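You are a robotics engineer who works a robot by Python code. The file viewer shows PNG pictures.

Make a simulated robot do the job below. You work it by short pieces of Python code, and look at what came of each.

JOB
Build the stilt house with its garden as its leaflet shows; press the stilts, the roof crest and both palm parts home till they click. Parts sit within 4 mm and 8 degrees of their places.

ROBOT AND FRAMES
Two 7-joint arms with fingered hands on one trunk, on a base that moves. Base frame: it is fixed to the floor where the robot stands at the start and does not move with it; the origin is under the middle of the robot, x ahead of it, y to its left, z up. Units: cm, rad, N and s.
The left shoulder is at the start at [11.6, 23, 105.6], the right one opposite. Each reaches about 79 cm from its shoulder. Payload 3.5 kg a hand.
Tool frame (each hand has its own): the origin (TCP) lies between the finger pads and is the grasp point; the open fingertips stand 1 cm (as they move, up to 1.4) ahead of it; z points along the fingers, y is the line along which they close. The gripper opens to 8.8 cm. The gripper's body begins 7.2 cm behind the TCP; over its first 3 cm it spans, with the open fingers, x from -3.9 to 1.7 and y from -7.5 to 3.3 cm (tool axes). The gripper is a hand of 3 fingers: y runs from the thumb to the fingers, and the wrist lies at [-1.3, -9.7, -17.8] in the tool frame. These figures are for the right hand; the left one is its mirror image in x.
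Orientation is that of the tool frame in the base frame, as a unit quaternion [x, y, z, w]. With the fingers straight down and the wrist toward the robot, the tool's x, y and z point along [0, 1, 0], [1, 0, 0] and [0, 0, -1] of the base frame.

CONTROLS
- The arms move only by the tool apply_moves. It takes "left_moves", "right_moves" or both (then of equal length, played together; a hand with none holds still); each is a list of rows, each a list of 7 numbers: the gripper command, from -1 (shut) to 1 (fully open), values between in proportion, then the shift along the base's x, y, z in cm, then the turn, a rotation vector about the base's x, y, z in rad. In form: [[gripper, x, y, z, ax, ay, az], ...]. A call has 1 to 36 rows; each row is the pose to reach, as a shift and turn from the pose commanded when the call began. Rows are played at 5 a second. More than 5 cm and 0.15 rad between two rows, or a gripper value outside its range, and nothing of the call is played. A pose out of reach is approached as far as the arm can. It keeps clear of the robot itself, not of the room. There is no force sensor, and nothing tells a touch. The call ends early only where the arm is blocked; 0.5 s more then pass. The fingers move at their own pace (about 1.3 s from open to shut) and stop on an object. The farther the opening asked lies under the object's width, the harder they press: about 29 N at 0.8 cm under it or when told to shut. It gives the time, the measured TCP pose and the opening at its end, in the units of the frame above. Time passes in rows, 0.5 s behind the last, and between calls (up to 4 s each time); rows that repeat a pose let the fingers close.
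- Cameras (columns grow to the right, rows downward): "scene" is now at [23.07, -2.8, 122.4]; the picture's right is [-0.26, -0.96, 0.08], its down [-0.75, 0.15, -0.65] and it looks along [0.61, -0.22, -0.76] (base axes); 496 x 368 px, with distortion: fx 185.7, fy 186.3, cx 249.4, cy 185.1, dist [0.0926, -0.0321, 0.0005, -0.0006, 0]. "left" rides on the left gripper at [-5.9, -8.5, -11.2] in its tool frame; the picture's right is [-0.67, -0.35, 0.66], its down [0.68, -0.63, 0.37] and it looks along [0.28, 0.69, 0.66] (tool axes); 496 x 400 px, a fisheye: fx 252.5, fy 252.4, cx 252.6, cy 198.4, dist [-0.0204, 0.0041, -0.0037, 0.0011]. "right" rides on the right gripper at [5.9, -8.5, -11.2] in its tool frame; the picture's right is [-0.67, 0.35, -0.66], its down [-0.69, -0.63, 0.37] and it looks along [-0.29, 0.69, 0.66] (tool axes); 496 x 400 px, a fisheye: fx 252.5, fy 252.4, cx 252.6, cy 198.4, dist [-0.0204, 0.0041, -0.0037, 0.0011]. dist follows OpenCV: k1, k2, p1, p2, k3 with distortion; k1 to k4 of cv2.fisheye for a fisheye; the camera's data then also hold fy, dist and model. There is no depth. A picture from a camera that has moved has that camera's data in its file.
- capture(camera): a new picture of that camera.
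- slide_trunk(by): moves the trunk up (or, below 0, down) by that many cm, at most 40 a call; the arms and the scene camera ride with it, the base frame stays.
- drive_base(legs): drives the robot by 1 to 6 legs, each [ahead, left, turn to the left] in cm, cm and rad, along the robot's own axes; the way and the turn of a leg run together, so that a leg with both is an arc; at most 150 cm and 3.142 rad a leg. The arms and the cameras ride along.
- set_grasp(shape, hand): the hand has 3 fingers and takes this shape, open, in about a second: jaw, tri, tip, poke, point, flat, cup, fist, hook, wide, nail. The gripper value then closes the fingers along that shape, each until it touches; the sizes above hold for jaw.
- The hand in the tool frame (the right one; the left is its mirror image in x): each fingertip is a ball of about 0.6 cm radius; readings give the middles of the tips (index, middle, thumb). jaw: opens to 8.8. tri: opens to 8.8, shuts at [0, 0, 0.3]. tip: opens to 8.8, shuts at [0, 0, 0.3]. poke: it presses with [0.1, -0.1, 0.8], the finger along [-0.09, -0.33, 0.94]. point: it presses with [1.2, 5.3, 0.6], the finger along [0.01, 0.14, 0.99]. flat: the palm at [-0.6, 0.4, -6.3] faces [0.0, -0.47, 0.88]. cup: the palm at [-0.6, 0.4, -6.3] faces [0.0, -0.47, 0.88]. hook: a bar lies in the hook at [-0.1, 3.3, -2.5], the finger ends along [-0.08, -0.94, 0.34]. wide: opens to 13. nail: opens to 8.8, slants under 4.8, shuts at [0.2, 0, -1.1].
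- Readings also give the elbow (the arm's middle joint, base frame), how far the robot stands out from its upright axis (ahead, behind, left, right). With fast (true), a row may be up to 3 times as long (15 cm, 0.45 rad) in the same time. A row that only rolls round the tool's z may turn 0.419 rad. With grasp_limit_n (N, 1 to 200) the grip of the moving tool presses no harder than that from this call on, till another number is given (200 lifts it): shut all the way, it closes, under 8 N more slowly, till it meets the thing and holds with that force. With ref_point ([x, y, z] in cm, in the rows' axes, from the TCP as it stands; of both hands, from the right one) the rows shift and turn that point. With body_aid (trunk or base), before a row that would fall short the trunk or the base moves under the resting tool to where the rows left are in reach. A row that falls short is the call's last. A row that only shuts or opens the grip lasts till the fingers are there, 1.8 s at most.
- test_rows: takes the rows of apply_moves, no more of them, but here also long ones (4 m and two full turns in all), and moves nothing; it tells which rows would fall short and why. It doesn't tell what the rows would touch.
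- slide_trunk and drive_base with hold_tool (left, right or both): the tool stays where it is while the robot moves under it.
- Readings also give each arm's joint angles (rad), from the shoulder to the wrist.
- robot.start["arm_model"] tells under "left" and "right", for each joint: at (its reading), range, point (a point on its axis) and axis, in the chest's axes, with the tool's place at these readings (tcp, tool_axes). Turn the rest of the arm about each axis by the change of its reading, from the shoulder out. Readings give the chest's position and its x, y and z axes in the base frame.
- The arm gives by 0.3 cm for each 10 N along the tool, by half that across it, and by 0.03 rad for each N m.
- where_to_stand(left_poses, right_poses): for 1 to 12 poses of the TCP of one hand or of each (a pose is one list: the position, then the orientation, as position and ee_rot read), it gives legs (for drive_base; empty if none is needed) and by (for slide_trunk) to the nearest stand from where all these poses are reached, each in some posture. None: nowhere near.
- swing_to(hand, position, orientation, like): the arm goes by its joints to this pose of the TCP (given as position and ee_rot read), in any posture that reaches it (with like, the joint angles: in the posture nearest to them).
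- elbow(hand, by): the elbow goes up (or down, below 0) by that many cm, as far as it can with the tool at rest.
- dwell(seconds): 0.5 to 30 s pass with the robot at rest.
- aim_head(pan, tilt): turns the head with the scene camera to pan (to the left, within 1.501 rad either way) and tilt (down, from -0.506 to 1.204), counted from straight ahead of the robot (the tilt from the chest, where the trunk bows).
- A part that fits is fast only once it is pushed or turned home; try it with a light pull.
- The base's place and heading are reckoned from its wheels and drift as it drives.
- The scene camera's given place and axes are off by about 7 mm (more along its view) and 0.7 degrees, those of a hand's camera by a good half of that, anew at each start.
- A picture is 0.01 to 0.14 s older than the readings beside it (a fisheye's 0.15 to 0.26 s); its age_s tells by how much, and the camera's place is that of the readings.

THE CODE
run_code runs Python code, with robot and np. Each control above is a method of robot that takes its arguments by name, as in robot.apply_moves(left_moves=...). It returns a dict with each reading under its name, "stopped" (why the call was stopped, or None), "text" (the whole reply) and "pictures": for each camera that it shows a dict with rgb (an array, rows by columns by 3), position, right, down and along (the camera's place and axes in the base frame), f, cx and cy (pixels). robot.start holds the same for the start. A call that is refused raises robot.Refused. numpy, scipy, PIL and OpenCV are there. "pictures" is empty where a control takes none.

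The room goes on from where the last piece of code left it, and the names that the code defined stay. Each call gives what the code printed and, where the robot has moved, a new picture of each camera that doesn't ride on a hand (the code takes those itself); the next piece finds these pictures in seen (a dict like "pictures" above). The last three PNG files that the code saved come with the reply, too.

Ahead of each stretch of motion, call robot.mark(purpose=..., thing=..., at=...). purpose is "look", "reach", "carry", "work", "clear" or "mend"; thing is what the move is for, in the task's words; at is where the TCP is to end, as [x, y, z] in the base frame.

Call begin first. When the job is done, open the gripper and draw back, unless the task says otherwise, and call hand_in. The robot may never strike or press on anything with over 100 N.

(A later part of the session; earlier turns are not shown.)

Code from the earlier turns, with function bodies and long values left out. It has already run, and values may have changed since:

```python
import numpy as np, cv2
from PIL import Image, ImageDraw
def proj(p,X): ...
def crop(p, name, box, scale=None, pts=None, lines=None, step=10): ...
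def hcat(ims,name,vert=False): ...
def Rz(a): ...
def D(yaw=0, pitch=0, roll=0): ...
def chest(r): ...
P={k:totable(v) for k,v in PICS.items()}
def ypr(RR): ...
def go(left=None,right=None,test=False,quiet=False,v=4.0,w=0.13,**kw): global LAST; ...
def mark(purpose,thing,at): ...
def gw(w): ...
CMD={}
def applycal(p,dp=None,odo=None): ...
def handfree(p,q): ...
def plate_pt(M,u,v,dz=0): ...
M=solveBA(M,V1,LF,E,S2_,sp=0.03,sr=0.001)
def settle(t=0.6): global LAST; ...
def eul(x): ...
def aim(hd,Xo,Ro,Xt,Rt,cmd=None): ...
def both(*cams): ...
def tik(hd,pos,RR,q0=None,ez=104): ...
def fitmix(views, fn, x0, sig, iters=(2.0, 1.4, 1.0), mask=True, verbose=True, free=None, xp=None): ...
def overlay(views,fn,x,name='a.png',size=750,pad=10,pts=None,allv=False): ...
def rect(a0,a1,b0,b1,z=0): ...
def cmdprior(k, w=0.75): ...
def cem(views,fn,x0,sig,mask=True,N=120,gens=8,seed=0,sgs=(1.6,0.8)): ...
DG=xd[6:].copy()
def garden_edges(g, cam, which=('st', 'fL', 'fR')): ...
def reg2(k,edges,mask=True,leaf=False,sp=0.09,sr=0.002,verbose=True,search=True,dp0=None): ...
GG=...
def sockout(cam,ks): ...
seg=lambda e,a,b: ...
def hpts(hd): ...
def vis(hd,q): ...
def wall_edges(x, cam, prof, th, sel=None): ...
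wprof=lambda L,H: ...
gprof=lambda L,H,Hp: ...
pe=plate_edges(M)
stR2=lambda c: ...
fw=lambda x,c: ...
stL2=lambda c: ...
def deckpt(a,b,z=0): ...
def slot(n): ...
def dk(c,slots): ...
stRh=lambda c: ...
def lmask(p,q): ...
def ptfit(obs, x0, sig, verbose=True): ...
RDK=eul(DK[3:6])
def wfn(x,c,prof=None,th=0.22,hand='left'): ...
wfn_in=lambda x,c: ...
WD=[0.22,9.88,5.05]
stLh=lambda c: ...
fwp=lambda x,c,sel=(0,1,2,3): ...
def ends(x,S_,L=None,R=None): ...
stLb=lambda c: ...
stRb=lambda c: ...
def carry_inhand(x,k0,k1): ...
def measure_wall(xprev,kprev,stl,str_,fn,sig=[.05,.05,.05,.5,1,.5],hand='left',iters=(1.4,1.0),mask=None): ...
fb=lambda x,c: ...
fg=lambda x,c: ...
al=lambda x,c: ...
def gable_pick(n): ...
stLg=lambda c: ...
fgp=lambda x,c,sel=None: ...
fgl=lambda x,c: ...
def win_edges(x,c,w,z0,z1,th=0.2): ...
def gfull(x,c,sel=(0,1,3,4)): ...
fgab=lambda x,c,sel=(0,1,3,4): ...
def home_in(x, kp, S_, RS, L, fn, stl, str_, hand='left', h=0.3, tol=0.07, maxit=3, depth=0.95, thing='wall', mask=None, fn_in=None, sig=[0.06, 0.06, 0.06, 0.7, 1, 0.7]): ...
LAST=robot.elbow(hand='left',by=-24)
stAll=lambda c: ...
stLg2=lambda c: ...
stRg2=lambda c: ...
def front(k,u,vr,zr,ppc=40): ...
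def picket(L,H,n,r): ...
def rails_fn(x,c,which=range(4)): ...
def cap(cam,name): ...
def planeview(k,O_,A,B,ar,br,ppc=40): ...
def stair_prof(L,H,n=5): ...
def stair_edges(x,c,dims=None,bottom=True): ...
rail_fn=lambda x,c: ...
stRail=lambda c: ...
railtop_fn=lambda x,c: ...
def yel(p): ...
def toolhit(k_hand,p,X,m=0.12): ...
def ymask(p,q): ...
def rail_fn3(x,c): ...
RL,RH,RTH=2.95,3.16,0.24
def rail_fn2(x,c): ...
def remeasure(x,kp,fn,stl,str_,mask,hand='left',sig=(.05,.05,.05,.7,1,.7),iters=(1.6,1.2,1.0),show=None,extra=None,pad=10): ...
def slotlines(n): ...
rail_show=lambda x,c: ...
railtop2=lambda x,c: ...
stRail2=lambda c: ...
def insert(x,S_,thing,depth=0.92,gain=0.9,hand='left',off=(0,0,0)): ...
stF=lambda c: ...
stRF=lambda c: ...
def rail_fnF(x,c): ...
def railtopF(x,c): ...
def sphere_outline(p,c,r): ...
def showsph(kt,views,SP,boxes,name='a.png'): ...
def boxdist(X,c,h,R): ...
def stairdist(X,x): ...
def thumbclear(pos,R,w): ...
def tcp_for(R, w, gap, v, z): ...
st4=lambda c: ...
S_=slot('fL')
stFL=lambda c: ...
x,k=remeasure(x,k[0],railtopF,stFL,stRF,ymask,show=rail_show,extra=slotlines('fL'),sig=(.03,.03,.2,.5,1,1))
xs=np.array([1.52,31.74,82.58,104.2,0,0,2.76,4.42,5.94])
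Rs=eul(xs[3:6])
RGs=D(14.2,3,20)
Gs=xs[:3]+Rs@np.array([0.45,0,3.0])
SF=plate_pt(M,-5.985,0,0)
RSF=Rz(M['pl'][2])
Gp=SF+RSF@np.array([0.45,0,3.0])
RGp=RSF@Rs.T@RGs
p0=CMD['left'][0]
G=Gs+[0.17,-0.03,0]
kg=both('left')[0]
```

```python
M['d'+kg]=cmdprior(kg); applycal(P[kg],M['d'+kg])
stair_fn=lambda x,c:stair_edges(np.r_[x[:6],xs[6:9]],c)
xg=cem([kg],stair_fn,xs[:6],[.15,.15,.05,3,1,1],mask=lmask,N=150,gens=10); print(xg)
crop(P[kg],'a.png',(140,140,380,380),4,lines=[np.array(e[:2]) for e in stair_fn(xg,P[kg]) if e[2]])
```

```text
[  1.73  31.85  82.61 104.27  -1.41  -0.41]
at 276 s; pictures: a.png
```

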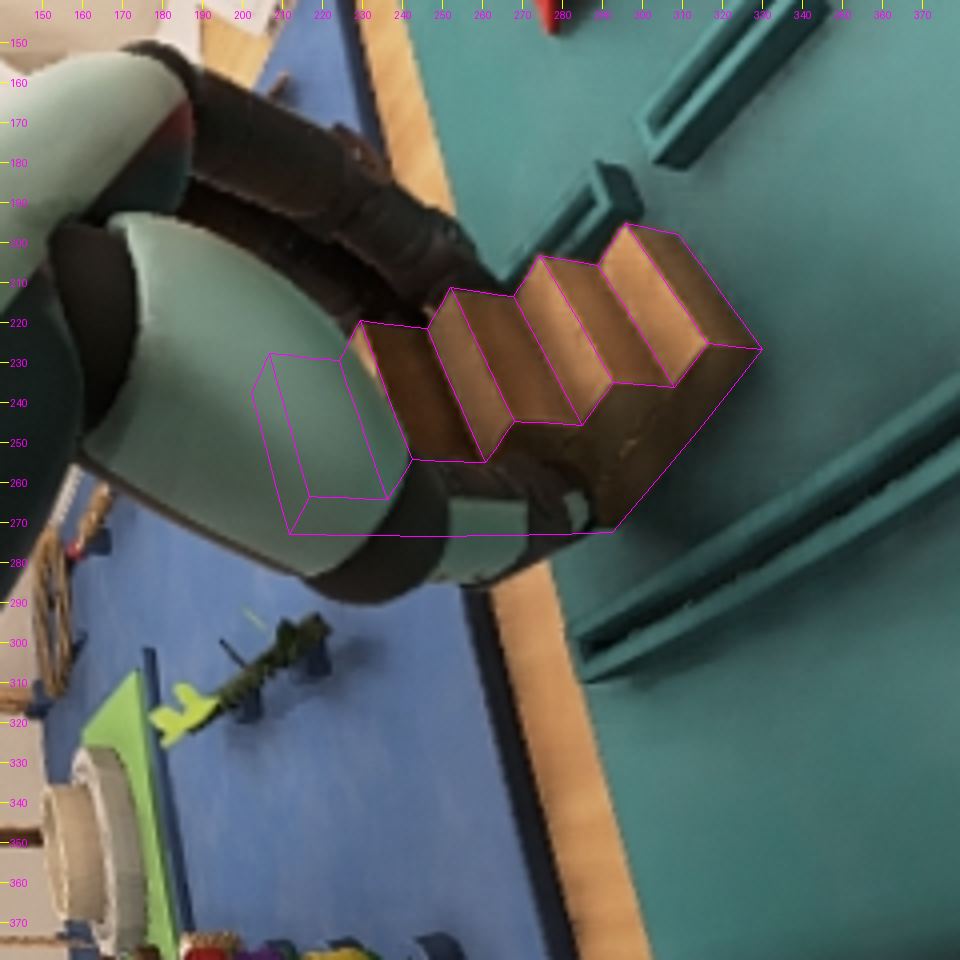

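```python
G=CMD['left'][0]; xg0=np.array([xg[0],xg[1],82.6,xg[3]+2,0,0])
pos,RR=aim('left',xg0[:3],eul(xg0[3:]),SF+[-0.45,0,1.65],RSF); print(pos,ypr(RR))
wp=[(G+[0,0,2.0],None,None,2),(np.array([-1.8,28.0,90.6]),D(-3,3,20),None),(np.array([-7.8,17.0,91.0]),D(-48,3,20),None),(np.array([-8.6,6.5,90.3]),D(-84,3,20),None),(pos+[-0.5,1.2,0.7],RR,None),(pos,RR,None,1.5)]
go(left=wp,test=True)
mark('carry','stairs',pos+[0.45,0,-1.65])
go(left=wp); settle(0.5); k=both('left','right')
stS=lambda c: garden_edges(GG,c,('fL','fR'))+[seg(pe[1],0.5,1),seg(pe[2],0,1)]
stRS=lambda c: stR2(c)
reg2(k[0],stS,mask=lmask); reg2(k[1],stRS,leaf=True)
x=carry_inhand(xg0,kg,k[0]); print(x)
frame=lambda c:[e[:3] for e in garden_edges(GG,c,('st',)) if e[2]]
overlay(k,lambda x,c:stair_fn(x,c)+frame(c),x,pad=12)
Image.fromarray(P[k[0]]['rgb']).resize((992,800),Image.BICUBIC).save('b.png')
```

```text
[-7.25 -0.12 88.55] [-91.62   3.    20.  ]
19 rows: every row is in reach
left fingertips at the last pose, as now bent (base frame): [[61.0, -29.6, 88.2], [62.3, -29.5, 88.7], [61.1, -26.0, 88.3]]
left at [-7.29  0.08 88.7 ] ypr [-91.43   2.85  19.71] w 2.35 | err [-0.03  0.2   0.15] [0.16 0.29 0.18] 
   q [ 0.85  0.71 -1.1   2.1   1.08 -1.09  0.07] elbow [-18.55  38.72 104.01] tips [[-0.62, 1.84, 0.28], [0.84, 1.76, 0.31], [0.03, -1.9, 0.17]]
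t 280.4 stopped None chest [-45.08   0.48 119.92]
pictures ['L82', 'R82']
reg L82 true-cmd [-0.14  0.23 -0.1 ] rot [-1.08  0.82  1.86] 66 0 med 0.12
reg R82 true-cmd [-0.   -0.02  0.02] rot [-0.87 -0.04 -3.64] 96 18 med 0.11
[-7.89  0.03 85.49  0.77  0.08  0.12]
at 281 s; pictures: scene, a.png, b.png
```

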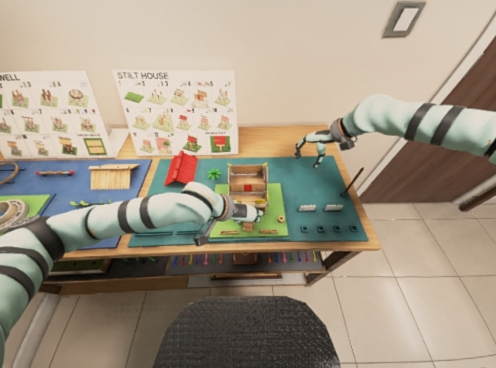

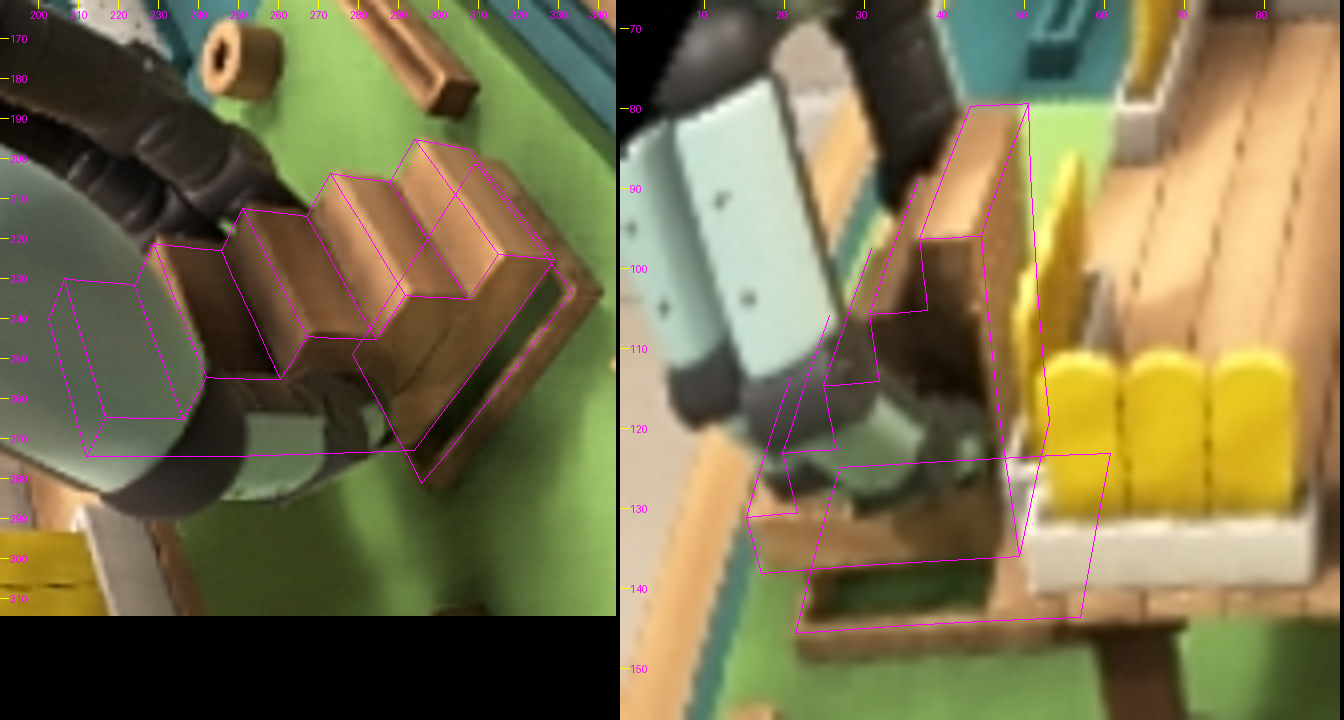

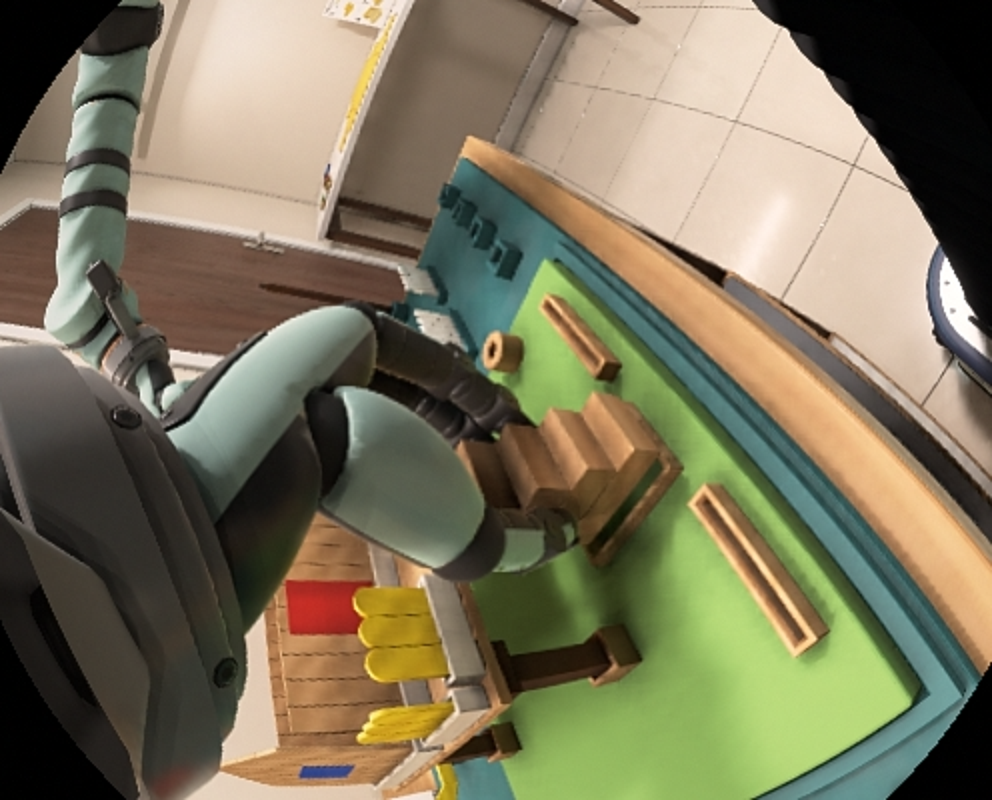

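```python
def smask(p,q):
    q=np.asarray(q,float)
    if p['cam']=='left': return lmask(p,q)
    x_,y_=q[...,0],q[...,1]; t=proj(p,CMD['left'][0]); 
    return handfree(p,q)&(((y_>t[1]+14)&(x_<44))|((y_<t[1]-8)&(x_>t[0]+7)))
print(proj(P[k[1]],CMD['left'][0]))
xa=cem(k,stair_fn,x,[.08,.08,.08,1.5,1.5,1.5],mask=smask,N=150,gens=10); print(xa)
xb=fitmix(k,stair_fn,xa,[.1,.1,.1,2,2,2],iters=(1.3,1.0),mask=smask)
overlay(k,lambda x,c:stair_fn(x,c)+frame(c),xb,pad=6); print(RSF.T@(xb[:3]-SF))
```

```text
[ 36.47 109.7 ]
[-7.92  0.02 85.45  0.14 -0.98 -0.21]
[-7.904, 0.022, 85.458, 0.029, -1.676, 0.194] 
  +- [0.01, 0.01, 0.01, 0.19, 0.18, 0.2] 
   {'L82': (107, 0.25), 'R82': (29, 0.3)} {}
[-0.77  0.21  1.54]
at 281 s; pictures: a.png
```

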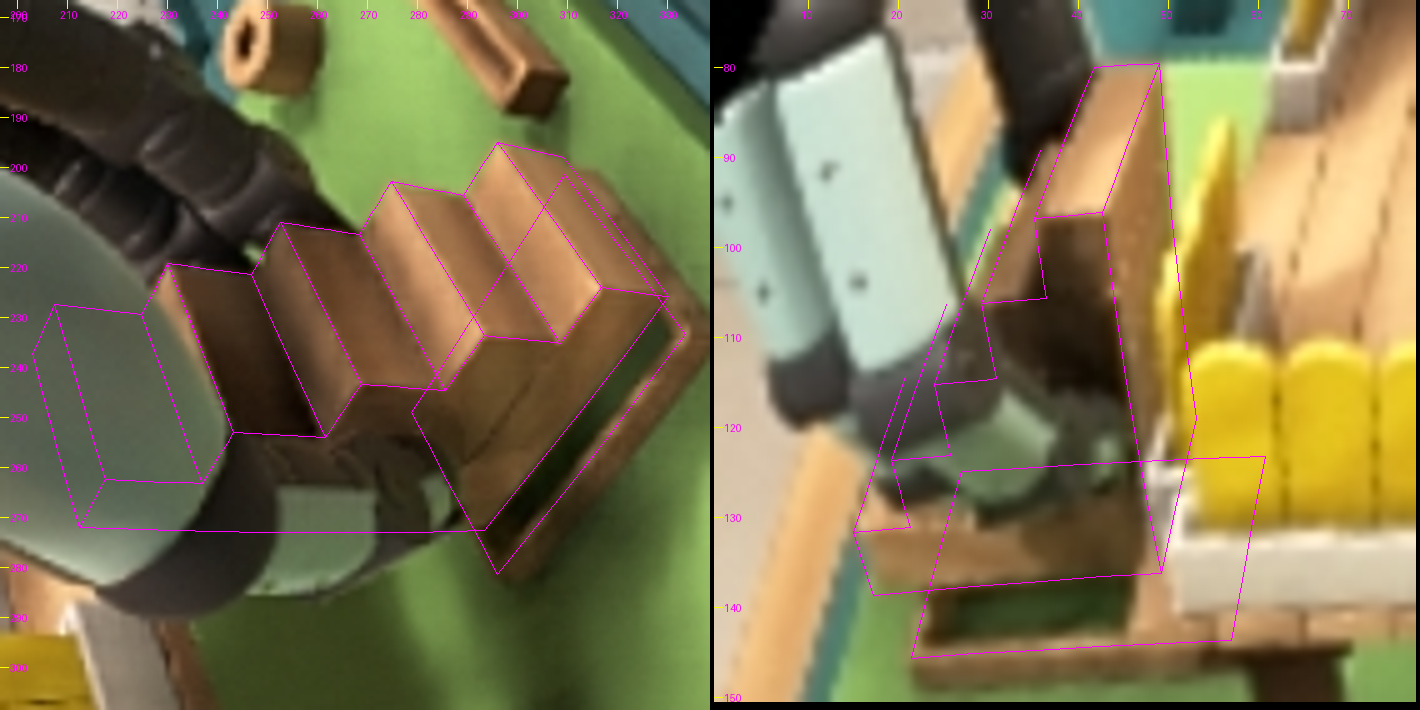

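```python
x=xb.copy()
pos,RR=aim('left',x[:3],eul(x[3:]),SF+[-0.06,0.02,1.08],RSF); print(pos-CMD['left'][0],ypr(RR))
mark('carry','stairs',pos-[0,0,1.08])
go(left=[(pos+[-0.2,0.05,0.2],RR,None),(pos,RR,None)],quiet=True)
x,k=remeasure(x,k[0],stair_fn,stS,stRS,smask,extra=frame,pad=6); print(RSF.T@(x[:3]-SF))
overlay(k,lambda x,c:stair_fn(x,c)+frame(c),x,pad=6)
```

```text
[ 0.8  -0.17 -0.48] [-91.11   3.24  18.33]
pictures ['L83', 'R83']
reg L83 true-cmd [-0.13  0.25 -0.06] rot [-0.29  0.67  0.67] 67 0 med 0.12
reg R83 true-cmd [-0.01 -0.01  0.02] rot [-0.03  0.14 -3.13] 91 18 med 0.12
[-7.169, -0.146, 85.041, 0.551, -0.365, -0.31] 
  +- [0.01, 0.01, 0.01, 0.18, 0.16, 0.19] 
   {'L83': (108, 0.19), 'R83': (24, 0.25)} {}
vs carried [ 0.    0.    0.01  0.05 -0.33 -0.11]
[-0.04  0.04  1.13]
at 282 s; pictures: scene, a.png
```

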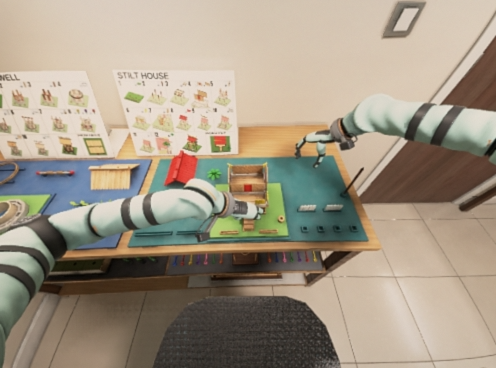

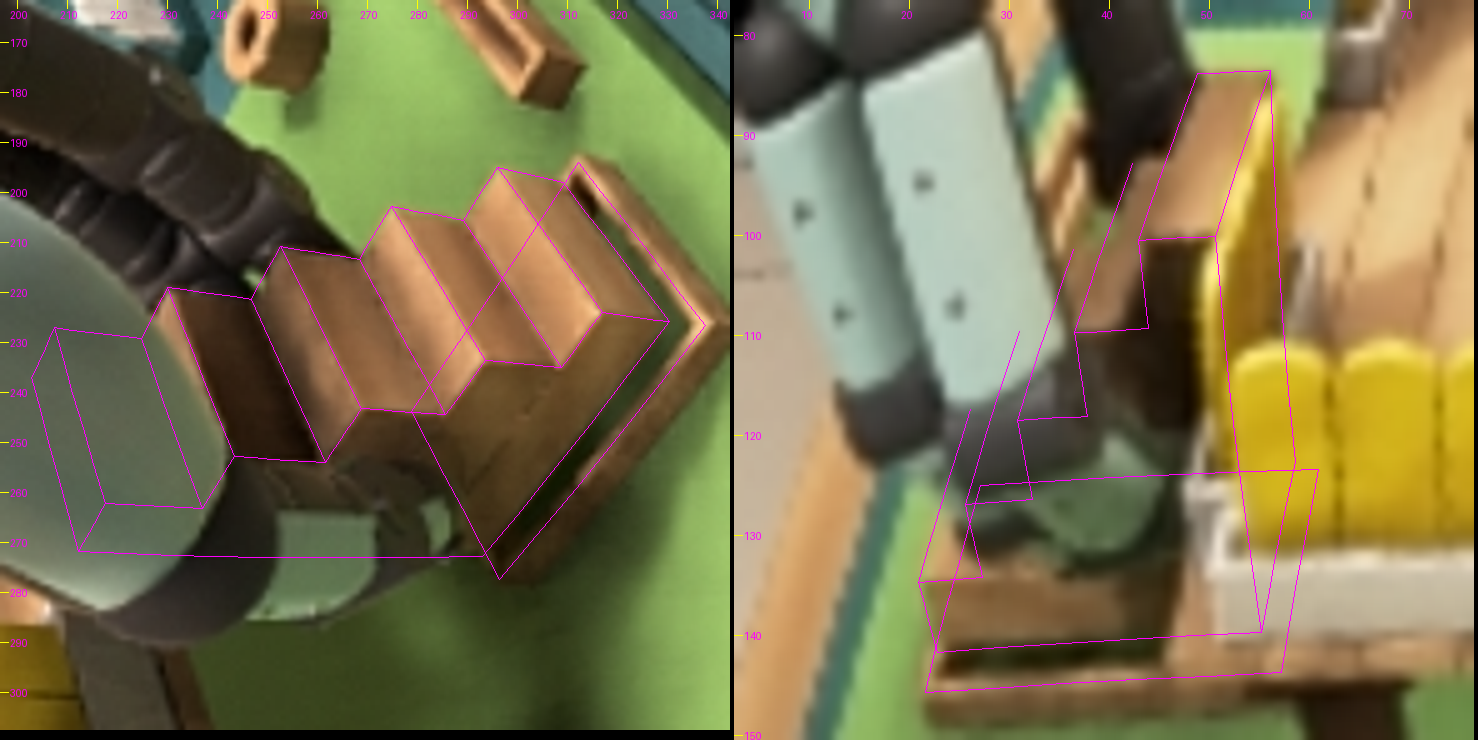

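```python
pos=CMD['left'][0]+[0.04,-0.01,0]
mark('carry','stairs',pos-[0,0,1.1])
go(left=[(pos-[0,0,0.2],None,None),(pos-[0,0,0.6],None,None),(pos-[0,0,1.1],None,None)],quiet=True)
stair_top=lambda x,c:[e for e in stair_fn(x,c) if min(e[0][2],e[1][2])>x[2]+0.9]
x,k=remeasure(x,k[0],stair_top,stS,stRS,smask,extra=frame,pad=6,sig=(.05,.05,.2,1,1,1)); print(RSF.T@(x[:3]-SF))
overlay(k,lambda x,c:stair_fn(x,c)+frame(c),x,pad=6)
```

```text
pictures ['L84', 'R84']
reg L84 true-cmd [-0.13  0.24 -0.02] rot [-0.21  0.52  1.25] 66 0 med 0.21
reg R84 true-cmd [-0.01 -0.03  0.02] rot [ 0.01  0.46 -2.91] 93 18 med 0.12
[-7.095, -0.147, 84.043, 0.58, -1.579, -0.175] 
  +- [0.02, 0.02, 0.01, 0.27, 0.22, 0.25] 
   {'L84': (81, 0.18), 'R84': (12, 0.1)} {}
vs carried [ 0.03  0.03  0.06 -0.01 -1.19  0.23]
[0.04 0.03 0.13]
at 283 s; pictures: scene, a.png
```

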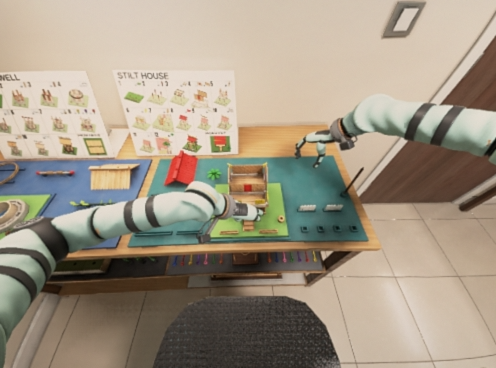

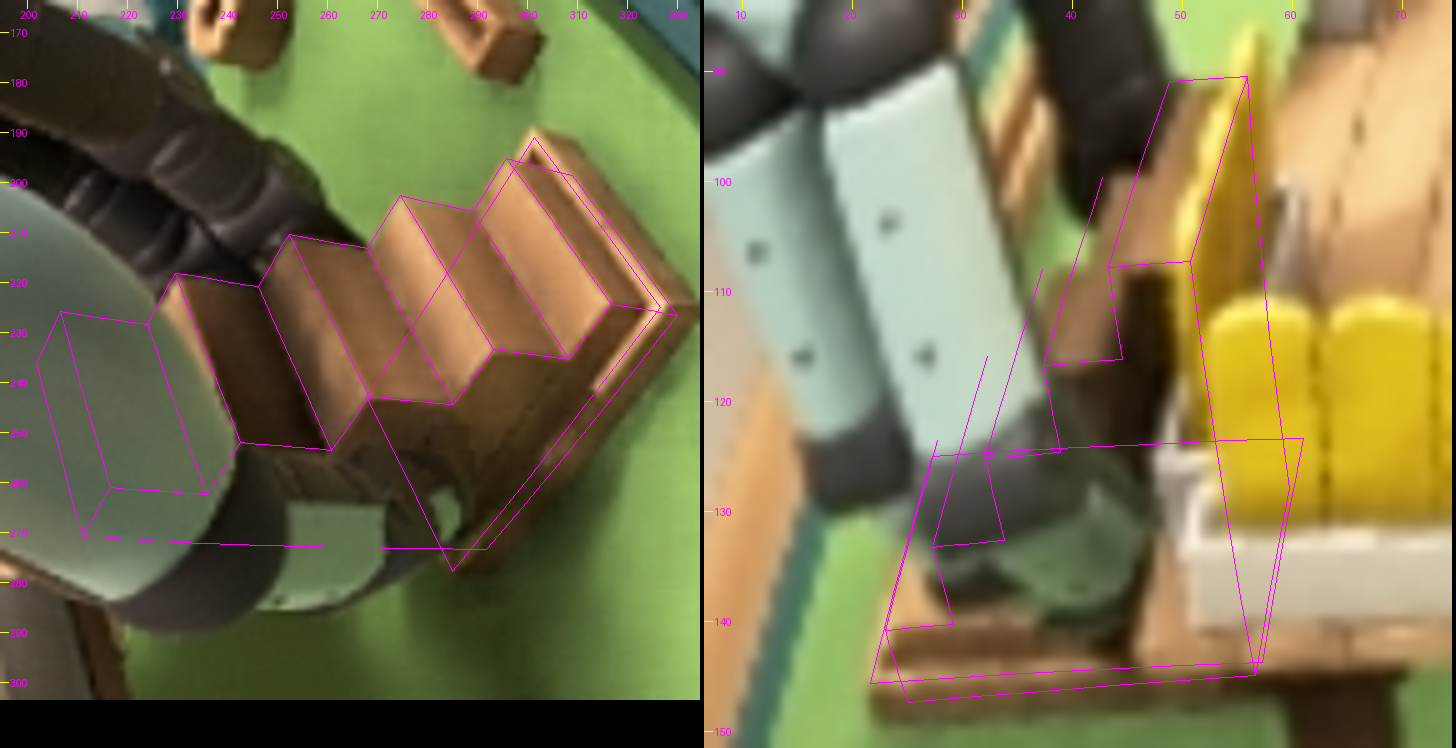

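```python
def roof_edges(x,c,dims=None,holes=True):
    # x: ridge top centre, yaw, pitch, roll ; local y along the ridge
    Lb,Wb,Hb,Ls,Xe,Ze,hy,hs=x[6:14] if dims is None else dims
    R_=eul(x[3:6]); T=lambda a,b,z:x[:3]+R_@np.array([a,b,z]); cl=R_.T@(c['position']-x[:3]); out=[]
    sl=(Ze-Hb)/(Xe-Wb/2)
    for s in(1,-1):
        seen=(cl[2]+Hb)+(s*cl[0]-Wb/2)*sl>0.15*np.linalg.norm(cl); side=s*cl[0]>Wb/2+0.1*np.linalg.norm(cl)
        out.append((T(s*Wb/2,-Lb/2,0),T(s*Wb/2,Lb/2,0),True,'e'))
        out.append((T(s*Wb/2,-Ls/2,-Hb),T(s*Wb/2,Ls/2,-Hb),bool(side),'e'))
        out.append((T(s*Xe,-Ls/2+.3,-Ze),T(s*Xe,Ls/2-.3,-Ze),bool(seen),'e'))
        for e in(1,-1):
            out.append((T(s*Wb/2,e*Ls/2,-Hb),T(s*(Xe-.3),e*Ls/2,-Ze+.3*sl),bool(seen),'e'))
            out.append((T(s*Wb/2,e*Lb/2,0),T(s*Wb/2,e*Lb/2,-Hb),bool(side or e*cl[1]>Lb/2+1),'e'))
    for e in(1,-1):
        out.append((T(-Wb/2,e*Lb/2,0),T(Wb/2,e*Lb/2,0),True,'e'))
        if holes:
            for A,B in rect(-hs/2,hs/2,e*hy-hs/2,e*hy+hs/2): out.append((T(*A),T(*B),True,'e'))
    return out
RV=['L5','R40','L3','L68','L72']
xf=np.array([16.25,25.67,87.43,-89.8,0,0,13.9,1.0,1.0,13.7,5.1,4.6,3.0,0.55])
xf=fitmix(RV,roof_edges,xf,[.1,.1,.1,1,.5,.5,.2,.1,.2,.2,.2,.2,.05,.1],iters=(1.6,1.2,1.0),mask=lmask)
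overlay(['L5','R40'],roof_edges,xf,pad=4); overlay(['L3','L72'],roof_edges,xf,'b.png',pad=4)
for ro in(0,10,15,20,25):
    tik('left',np.array([16.25,25.67,87.1]),D(-90,3,ro))
    tik('left',np.array([4.0,-0.07,99.8]),D(0,3,ro))
print(robot.start['arm_model']['left'])
```

```text
[16.21, 25.738, 87.416, -89.664, -0.017, 0.077, 13.944, 1.132, 1.293, 13.92, 5.212, 4.69, 2.982, 0.722] 
  +- [0.01, 0.01, 0.01, 0.05, 0.09, 0.06, 0.03, 0.01, 0.01, 0.03, 0.01, 0.01, 0.01, 0.02] 
   {'L5': (103, 0.23), 'R40': (78, 0.22), 'L3': (68, 0.18), 'L68': (33, 0.29), 'L72': (85, 0.18)} {}
left [16.25 25.67 87.1 ] [-90.   3.   0.] [ 1.28  0.52 -1.06  0.2   2.6  -1.66 -1.33] 0.3 0.05 elbow [-10.8   30.21 112.43] reach 59.0
left [ 4.   -0.07 99.8 ] [0. 3. 0.] [ 1.02  0.28 -0.76  1.83  1.17 -2.35  1.95] 0.0 0.00 elbow [-14.03  25.69 104.  ] reach 40.3
left [16.25 25.67 87.1 ] [-90.   3.  10.] [ 1.    0.43  0.07  0.65  1.62 -1.85 -1.15] 0.0 0.00 elbow [-13.98  32.18 106.07] reach 57.5
left [ 4.   -0.07 99.8 ] [-0.  3. 10.] [ 1.05  0.18 -0.76  1.75  1.21 -2.59  1.99] 0.0 0.00 elbow [-14.05  22.6  103.99] reach 42.2
left [16.25 25.67 87.1 ] [-90.   3.  15.] [ 0.91  0.51 -0.12  0.81  1.76 -1.71 -1.17] 0.0 0.00 elbow [-15.81  34.56 104.52] reach 56.2
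left [ 4.   -0.07 99.8 ] [ 0.  3. 15.] [ 1.06  0.13 -0.77  1.7   1.24 -2.7   2.02] 0.0 0.00 elbow [-14.19  21.13 103.99] reach 43.1
left [16.25 25.67 87.1 ] [-90.   3.  20.] [ 0.85  0.6  -0.27  0.94  1.84 -1.53 -1.22] 0.0 0.00 elbow [-17.36  36.98 104.02] reach 54.9
left [ 4.   -0.07 99.8 ] [ 0.  3. 20.] [ 1.07  0.09 -0.77  1.65  1.27 -2.82  2.06] 0.0 0.00 elbow [-14.41  19.72 103.97] reach 44.2
left [16.25 25.67 87.1 ] [-90.   3.  25.] [ 0.8   0.68 -0.39  1.05  1.89 -1.35 -1.29] 0.0 0.00 elbow [-18.69  39.07 104.  ] reach 53.7
left [ 4.   -0.07 99.8 ] [ 0.  3. 25.] [ 1.24  0.19 -0.97  1.6   1.55 -2.85  2.28] 0.0 0.00 elbow [-11.71  20.89 108.63] reach 45.1
{'at': [2.38656, 0.59638, -1.16239, 1.26187, 2.18184, -2.15339, 1.91829], 'range': [[-1.15192, 2.96706], [-0.40143, 2.56563], [-2.56563, 2.56563], [0.03491, 2.51327], [-2.86234, 2.86234], [-2.86234, 2.86234], [-3.00197, 3.00197]], 'point': [[3.62, 17.48, 0.01], [4.98, 23.21, 3.3], [10.88, 23.88, 10.11], [24.33, 22.62, 26.54], [27.11, 15.38, 32.19], [28.99, -2.26, 40.13], [33.42, -2.27, 36.88]], 'axis': [[0.0005, -0.9558, -0.2939], [-0.7306, -0.2011, 0.6525], [-0.6528, -0.0742, -0.7539], [0.75, -0.2034, -0.6294], [-0.0969, 0.9075, -0.4087], [-0.8851, 0.2942, -0.3605], [-0.8057, 0.0018, 0.5923]], 'slides': [False, False, False, False, False, False, False], 'tcp': [43.37, -3.57, 25.88], 'tool_axes': [[0.0003, 1.0, -0.0026], [0.9579, 0.0004, 0.287], [0.287, -0.0026, -0.9579]]}
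at 283 s; pictures: a.png, b.png
```

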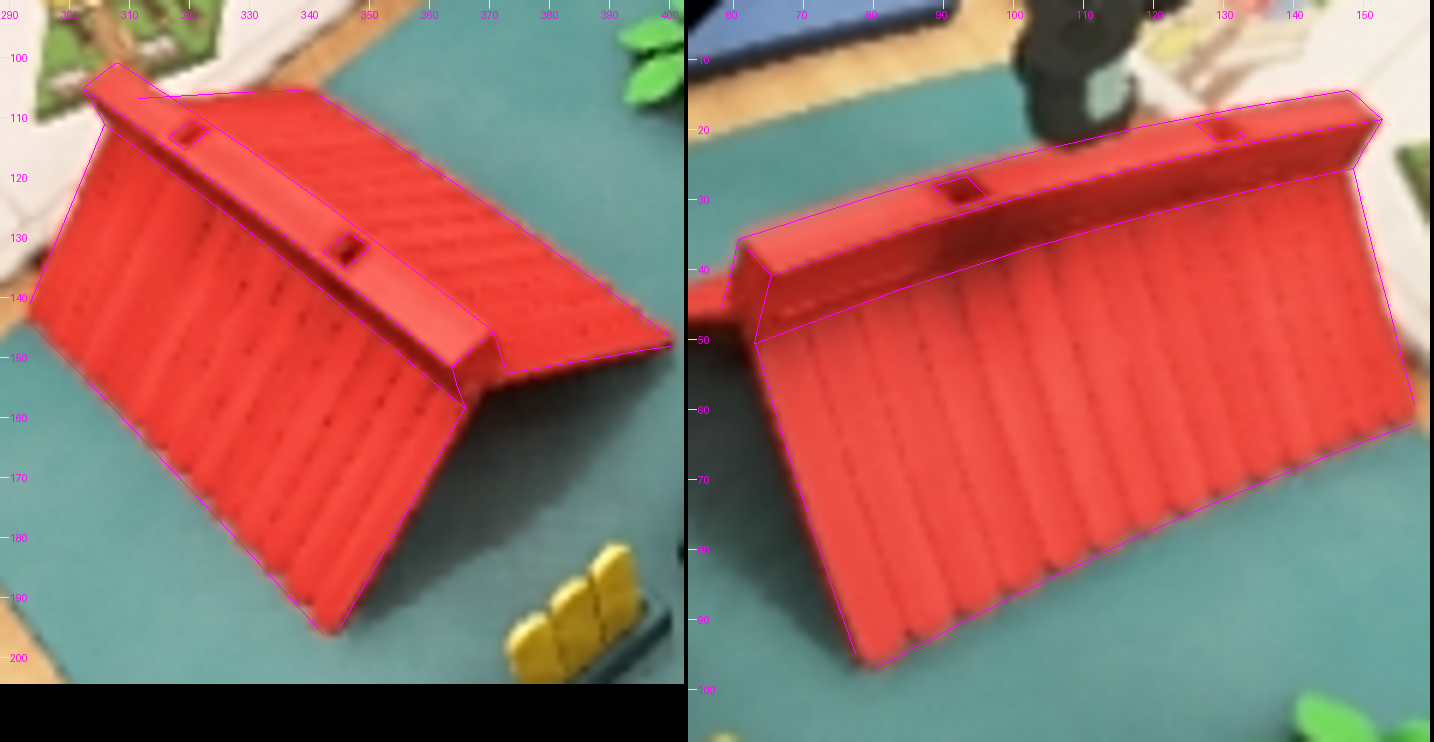

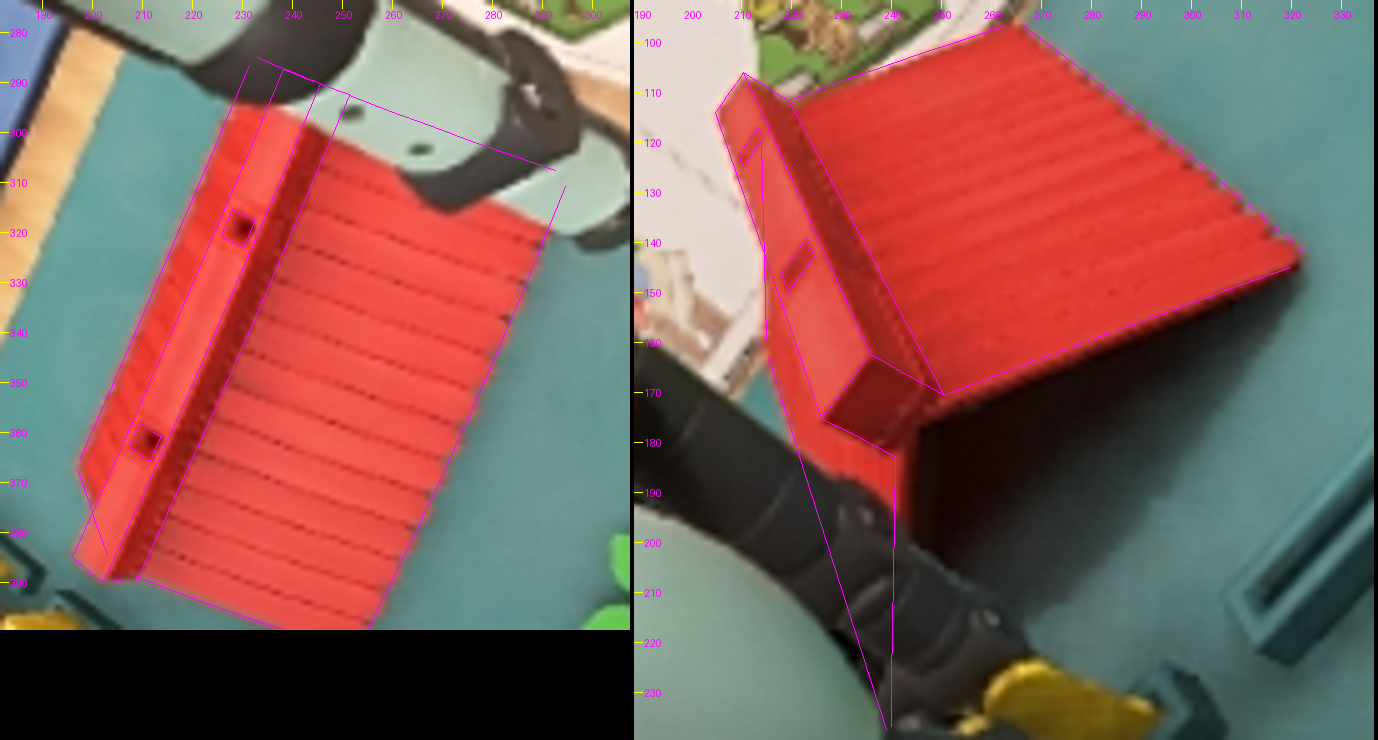

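```python
RD_=xf[6:14].copy(); RD_[7]=0.66; roof_fn=lambda x,c:roof_edges(x,c,RD_)
p0=CMD['left'][0]; RGr=D(-89.7,2.5,12); Gr=np.array([16.21-0.2,25.74,87.1]); G=Gr+[0.12,-0.2,0.03]
w1=[(None,None,gw(3.9),None,2),(p0+[-0.5,0,2.2],None,None,2.2),(p0+[-1.2,0,4.6],None,None,2.4)]
w2=[(np.array([-8.3,8.0,94.0]),D(-90,3,17),None),(np.array([-3.0,18.0,95.5]),D(-90,3,15),gw(3.2)),(np.array([10.5,24.8,94.0]),RGr,gw(2.8)),(G+[-0.6,0,3.6],RGr,None),(G+[0,0,1.9],RGr,None,2)]
go(left=w1+w2+[(G,None,None)],test=True)
mark('clear','stairs',p0+[-1.2,0,4.6]); go(left=w1,quiet=True)
mark('reach','roof',G); go(left=w2); settle(0.5); k=both('left','right')
Image.fromarray(P[k[0]]['rgb']).resize((992,800),Image.BICUBIC).save('b.png')
crop(P[k[1]],'c.png',(0,0,200,200),5,lines=[np.array(e[:2]) for e in stair_fn(np.r_[SF,0.45,0,0],P[k[1]]) if e[2]])
```

```text
20 rows: every row is in reach
left fingertips at the last pose, as now bent (base frame): [[81.0, -1.3, 86.8], [82.4, -1.1, 87.1], [81.1, 2.3, 86.9]]
left at [16.04 25.77 89.03] ypr [-89.69   2.97  11.89] w 2.74 | err [-0.09  0.23  0.  ] [-0.47  0.11  0.01] 
   q [ 1.07  0.78 -0.84  0.85  2.31 -1.4  -1.22] elbow [-15.02  39.32 110.4 ] tips [[-0.59, 2.05, 0.32], [0.91, 2.05, 0.28], [-0.01, -2.09, 0.2]]
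t 289.2 stopped None chest [-45.     0.49 119.86]
pictures ['L85', 'R85']
at 290 s; pictures: scene, b.png, c.png
```

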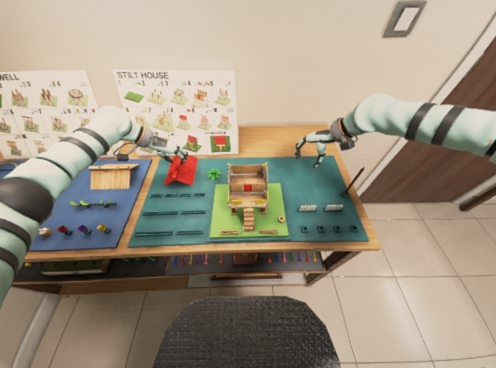

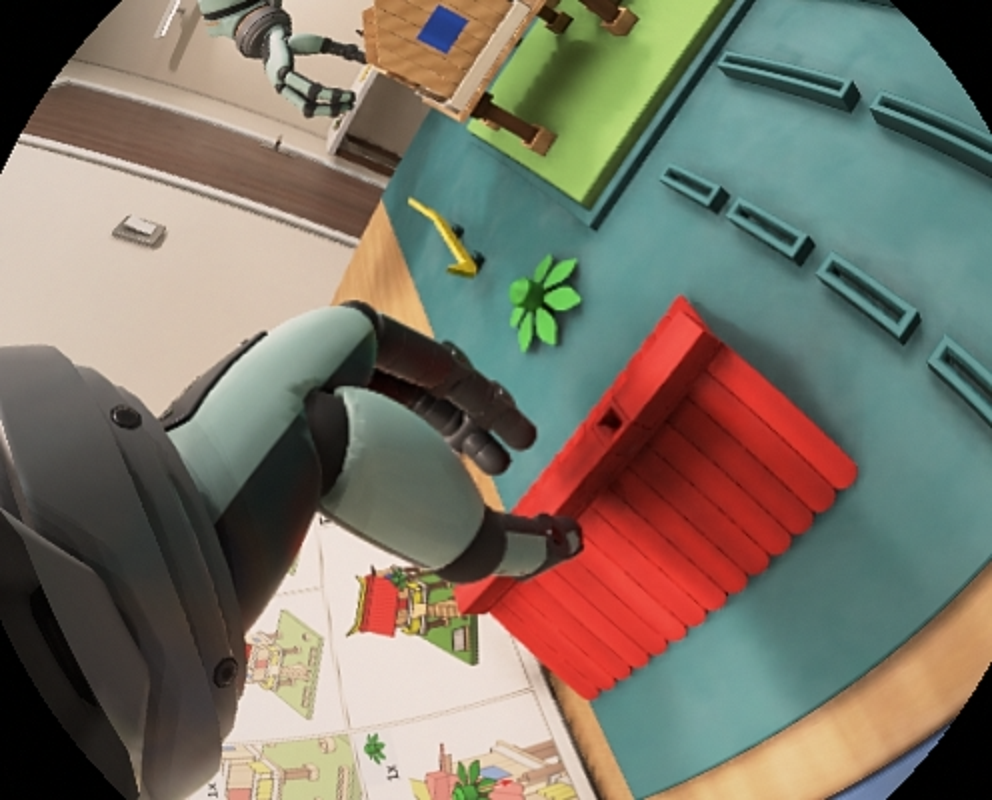

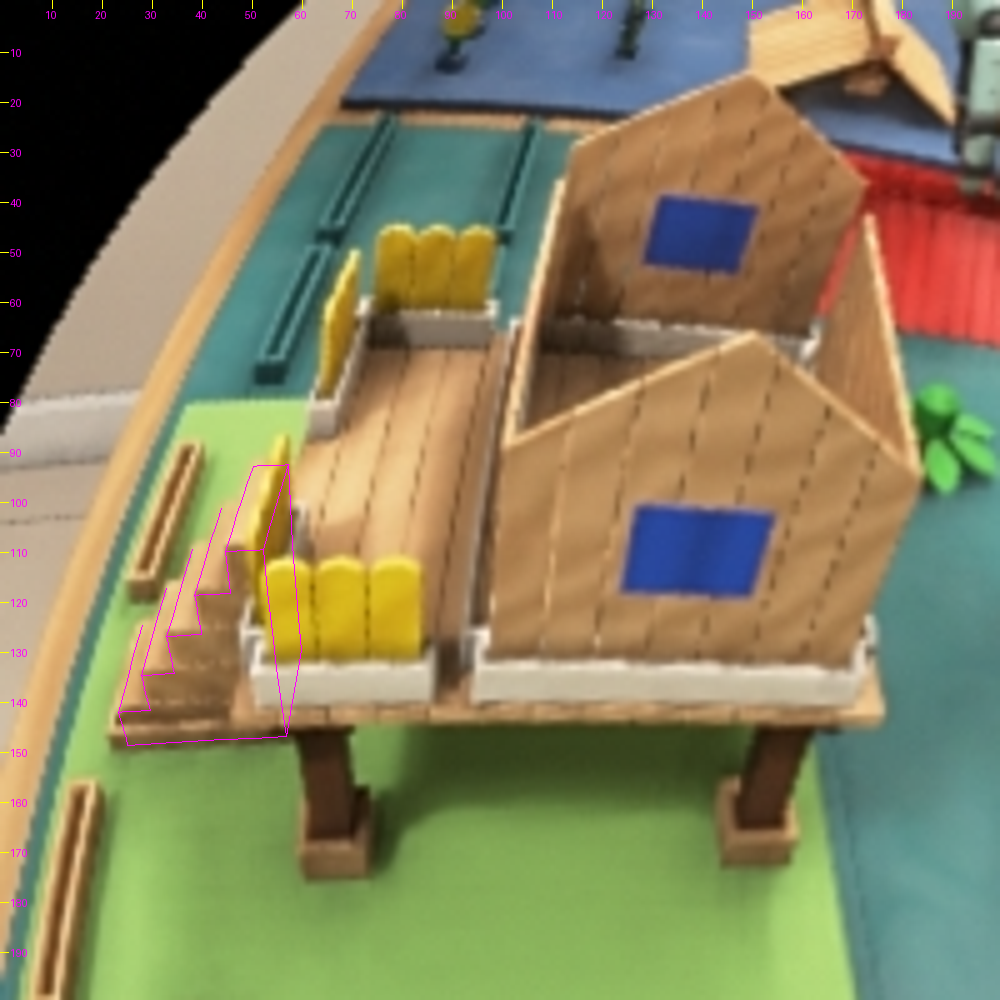

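```python
print(WD); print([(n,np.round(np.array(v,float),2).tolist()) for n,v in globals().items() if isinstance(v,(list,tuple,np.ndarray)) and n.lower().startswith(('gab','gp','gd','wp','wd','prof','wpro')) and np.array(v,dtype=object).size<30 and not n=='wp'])
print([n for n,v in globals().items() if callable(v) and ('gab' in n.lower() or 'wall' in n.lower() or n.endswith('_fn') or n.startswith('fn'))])
```

```text
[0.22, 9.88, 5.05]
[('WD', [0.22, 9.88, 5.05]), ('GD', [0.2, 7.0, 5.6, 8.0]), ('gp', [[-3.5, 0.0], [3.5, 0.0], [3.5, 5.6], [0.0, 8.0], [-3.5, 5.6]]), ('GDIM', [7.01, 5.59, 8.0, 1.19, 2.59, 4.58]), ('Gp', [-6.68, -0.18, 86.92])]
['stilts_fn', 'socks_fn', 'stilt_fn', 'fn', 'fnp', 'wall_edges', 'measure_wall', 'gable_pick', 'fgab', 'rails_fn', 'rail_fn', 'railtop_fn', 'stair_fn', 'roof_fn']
at 290 s; pictures: none, as the robot has not moved
```

```python
reg2('R85',lambda c:stR2(c)+dk(c,('pR','gR')),leaf=True)
reg2('L85',lambda c:[seg(pe[3],0.3,1),seg(pe[0],0,0.25)]+sockout(c,['FL'])+roof_fn(xf,c),mask=lmask,leaf=True)
wprof=[(-4.94,1.0),(4.94,1.0),(4.94,5.05),(-4.94,5.05)]; gprof=[(-3.5,1.0),(3.5,1.0),(3.5,5.6),(0,8.0),(-3.5,5.6)]
def topfn(prof,zmin): return lambda x,c:[e for e in wall_edges(x,c,prof,0.22) if min(e[0][2],e[1][2])>x[2]+zmin]
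WX={}
for n,prof,yaw,views in(('mid',wprof,0.33,['R85','L78','L79']),('back',wprof,0.33,['R85','L78','L79']),('gL',gprof,-89.67,['R85','L85','L69','L70']),('gR',gprof,-89.67,['R85','L78','L73','L65'])):
    x0=np.r_[slot(n)-[0,0,0.95],yaw,0,0]
    xx=cem(views,topfn(prof,4.5),x0,[.05,.05,.02,.4,4,.2],mask=lmask,N=120,gens=9); WX[n]=xx; print(n,xx-x0)
def allwalls(c): return [np.array(e[:2]) for n,prof in(('mid',wprof),('back',wprof),('gL',gprof),('gR',gprof)) for e in wall_edges(WX[n],c,prof,0.22) if e[2] and min(e[0][2],e[1][2])>94]
hcat([crop(P['R85'],None,(85,0,195,110),7,lines=allwalls(P['R85'])),crop(P['L78'],None,(190,50,350,200),5,lines=allwalls(P['L78']))],'a.png')
```

```text
reg R85 true-cmd [0.   0.02 0.06] rot [-1.39 -0.08 -1.03] 129 18 med 0.17
reg L85 true-cmd [-0.1   0.24 -0.13] rot [ 1.68  0.8  -2.41] 122 0 med 0.27
mid [ 0.01 -0.07 -0.01  0.46  1.31  0.3 ]
back [-0.02  0.07 -0.02 -0.09 -2.6  -0.04]
gL [-0.02  0.02 -0.01 -0.4   1.17  0.03]
gR [-0.02  0.01 -0.02  0.06 -0.08  0.17]
at 290 s; pictures: a.png
```

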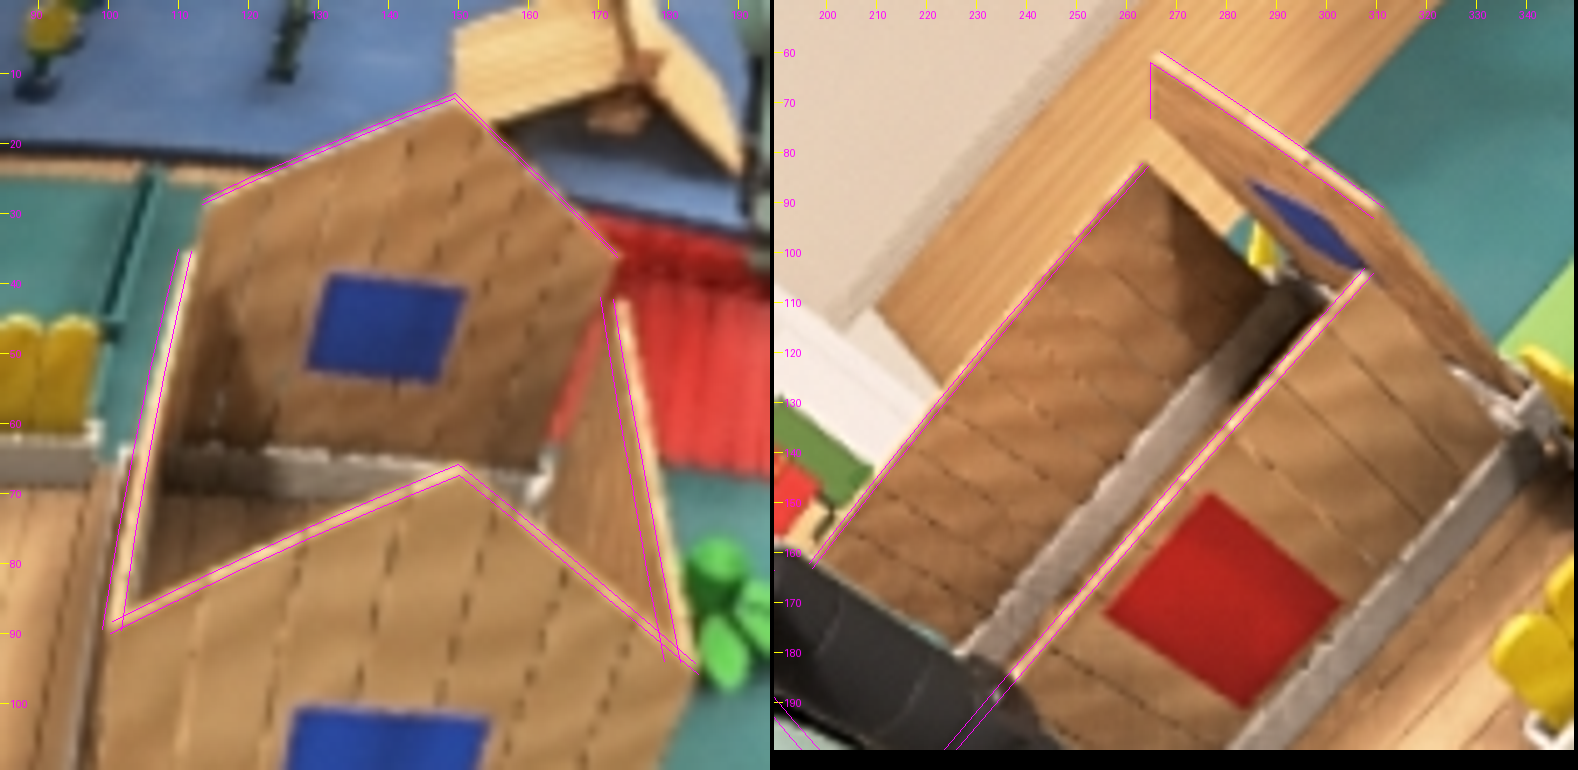

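```python
G=np.array([16.13,25.5,87.2]); mark('reach','roof',G)
go(left=[(G,None,gw(2.5),1.0),(None,None,-1.0)],grasp_limit_n=10)
kg=both('left')[0]
stRoofPick=lambda c:[seg(pe[3],0.3,1),seg(pe[0],0,0.25)]+sockout(c,['FL'])
reg2(kg,stRoofPick,mask=lmask,leaf=True)
xg=fitmix([kg],roof_fn,cem([kg],roof_fn,xf[:6],[.08,.08,.03,2,1,.5],mask=lmask),[.05,.05,.03,2,1,.5],iters=(1.3,1),mask=lmask)
overlay([kg],roof_fn,xg)
```

```text
left at [16.07 25.64 87.23] ypr [-89.67   2.75  12.02] w 0.66 | err [-0.06  0.14  0.03] [-0.25 -0.02  0.03] 
   q [ 1.05  0.75 -0.84  0.8   2.29 -1.39 -1.26] elbow [-14.87  38.37 109.9 ] tips [[-0.4, 0.99, 0.29], [0.85, 0.99, 0.28], [0.01, -0.99, 0.31]]
t 292.0 stopped None chest [-45.     0.47 119.86]
pictures ['L86']
reg L86 true-cmd [-0.13  0.15 -0.05] rot [ 0.61  0.47 -1.34] 30 0 med 0.20
[16.201, 25.632, 87.512, -89.786, -2.064, -0.586] 
  +- [0.01, 0.01, 0.02, 0.1, 0.14, 0.12] 
   {'L86': (87, 0.24)} {}
at 292 s; pictures: scene, a.png
```

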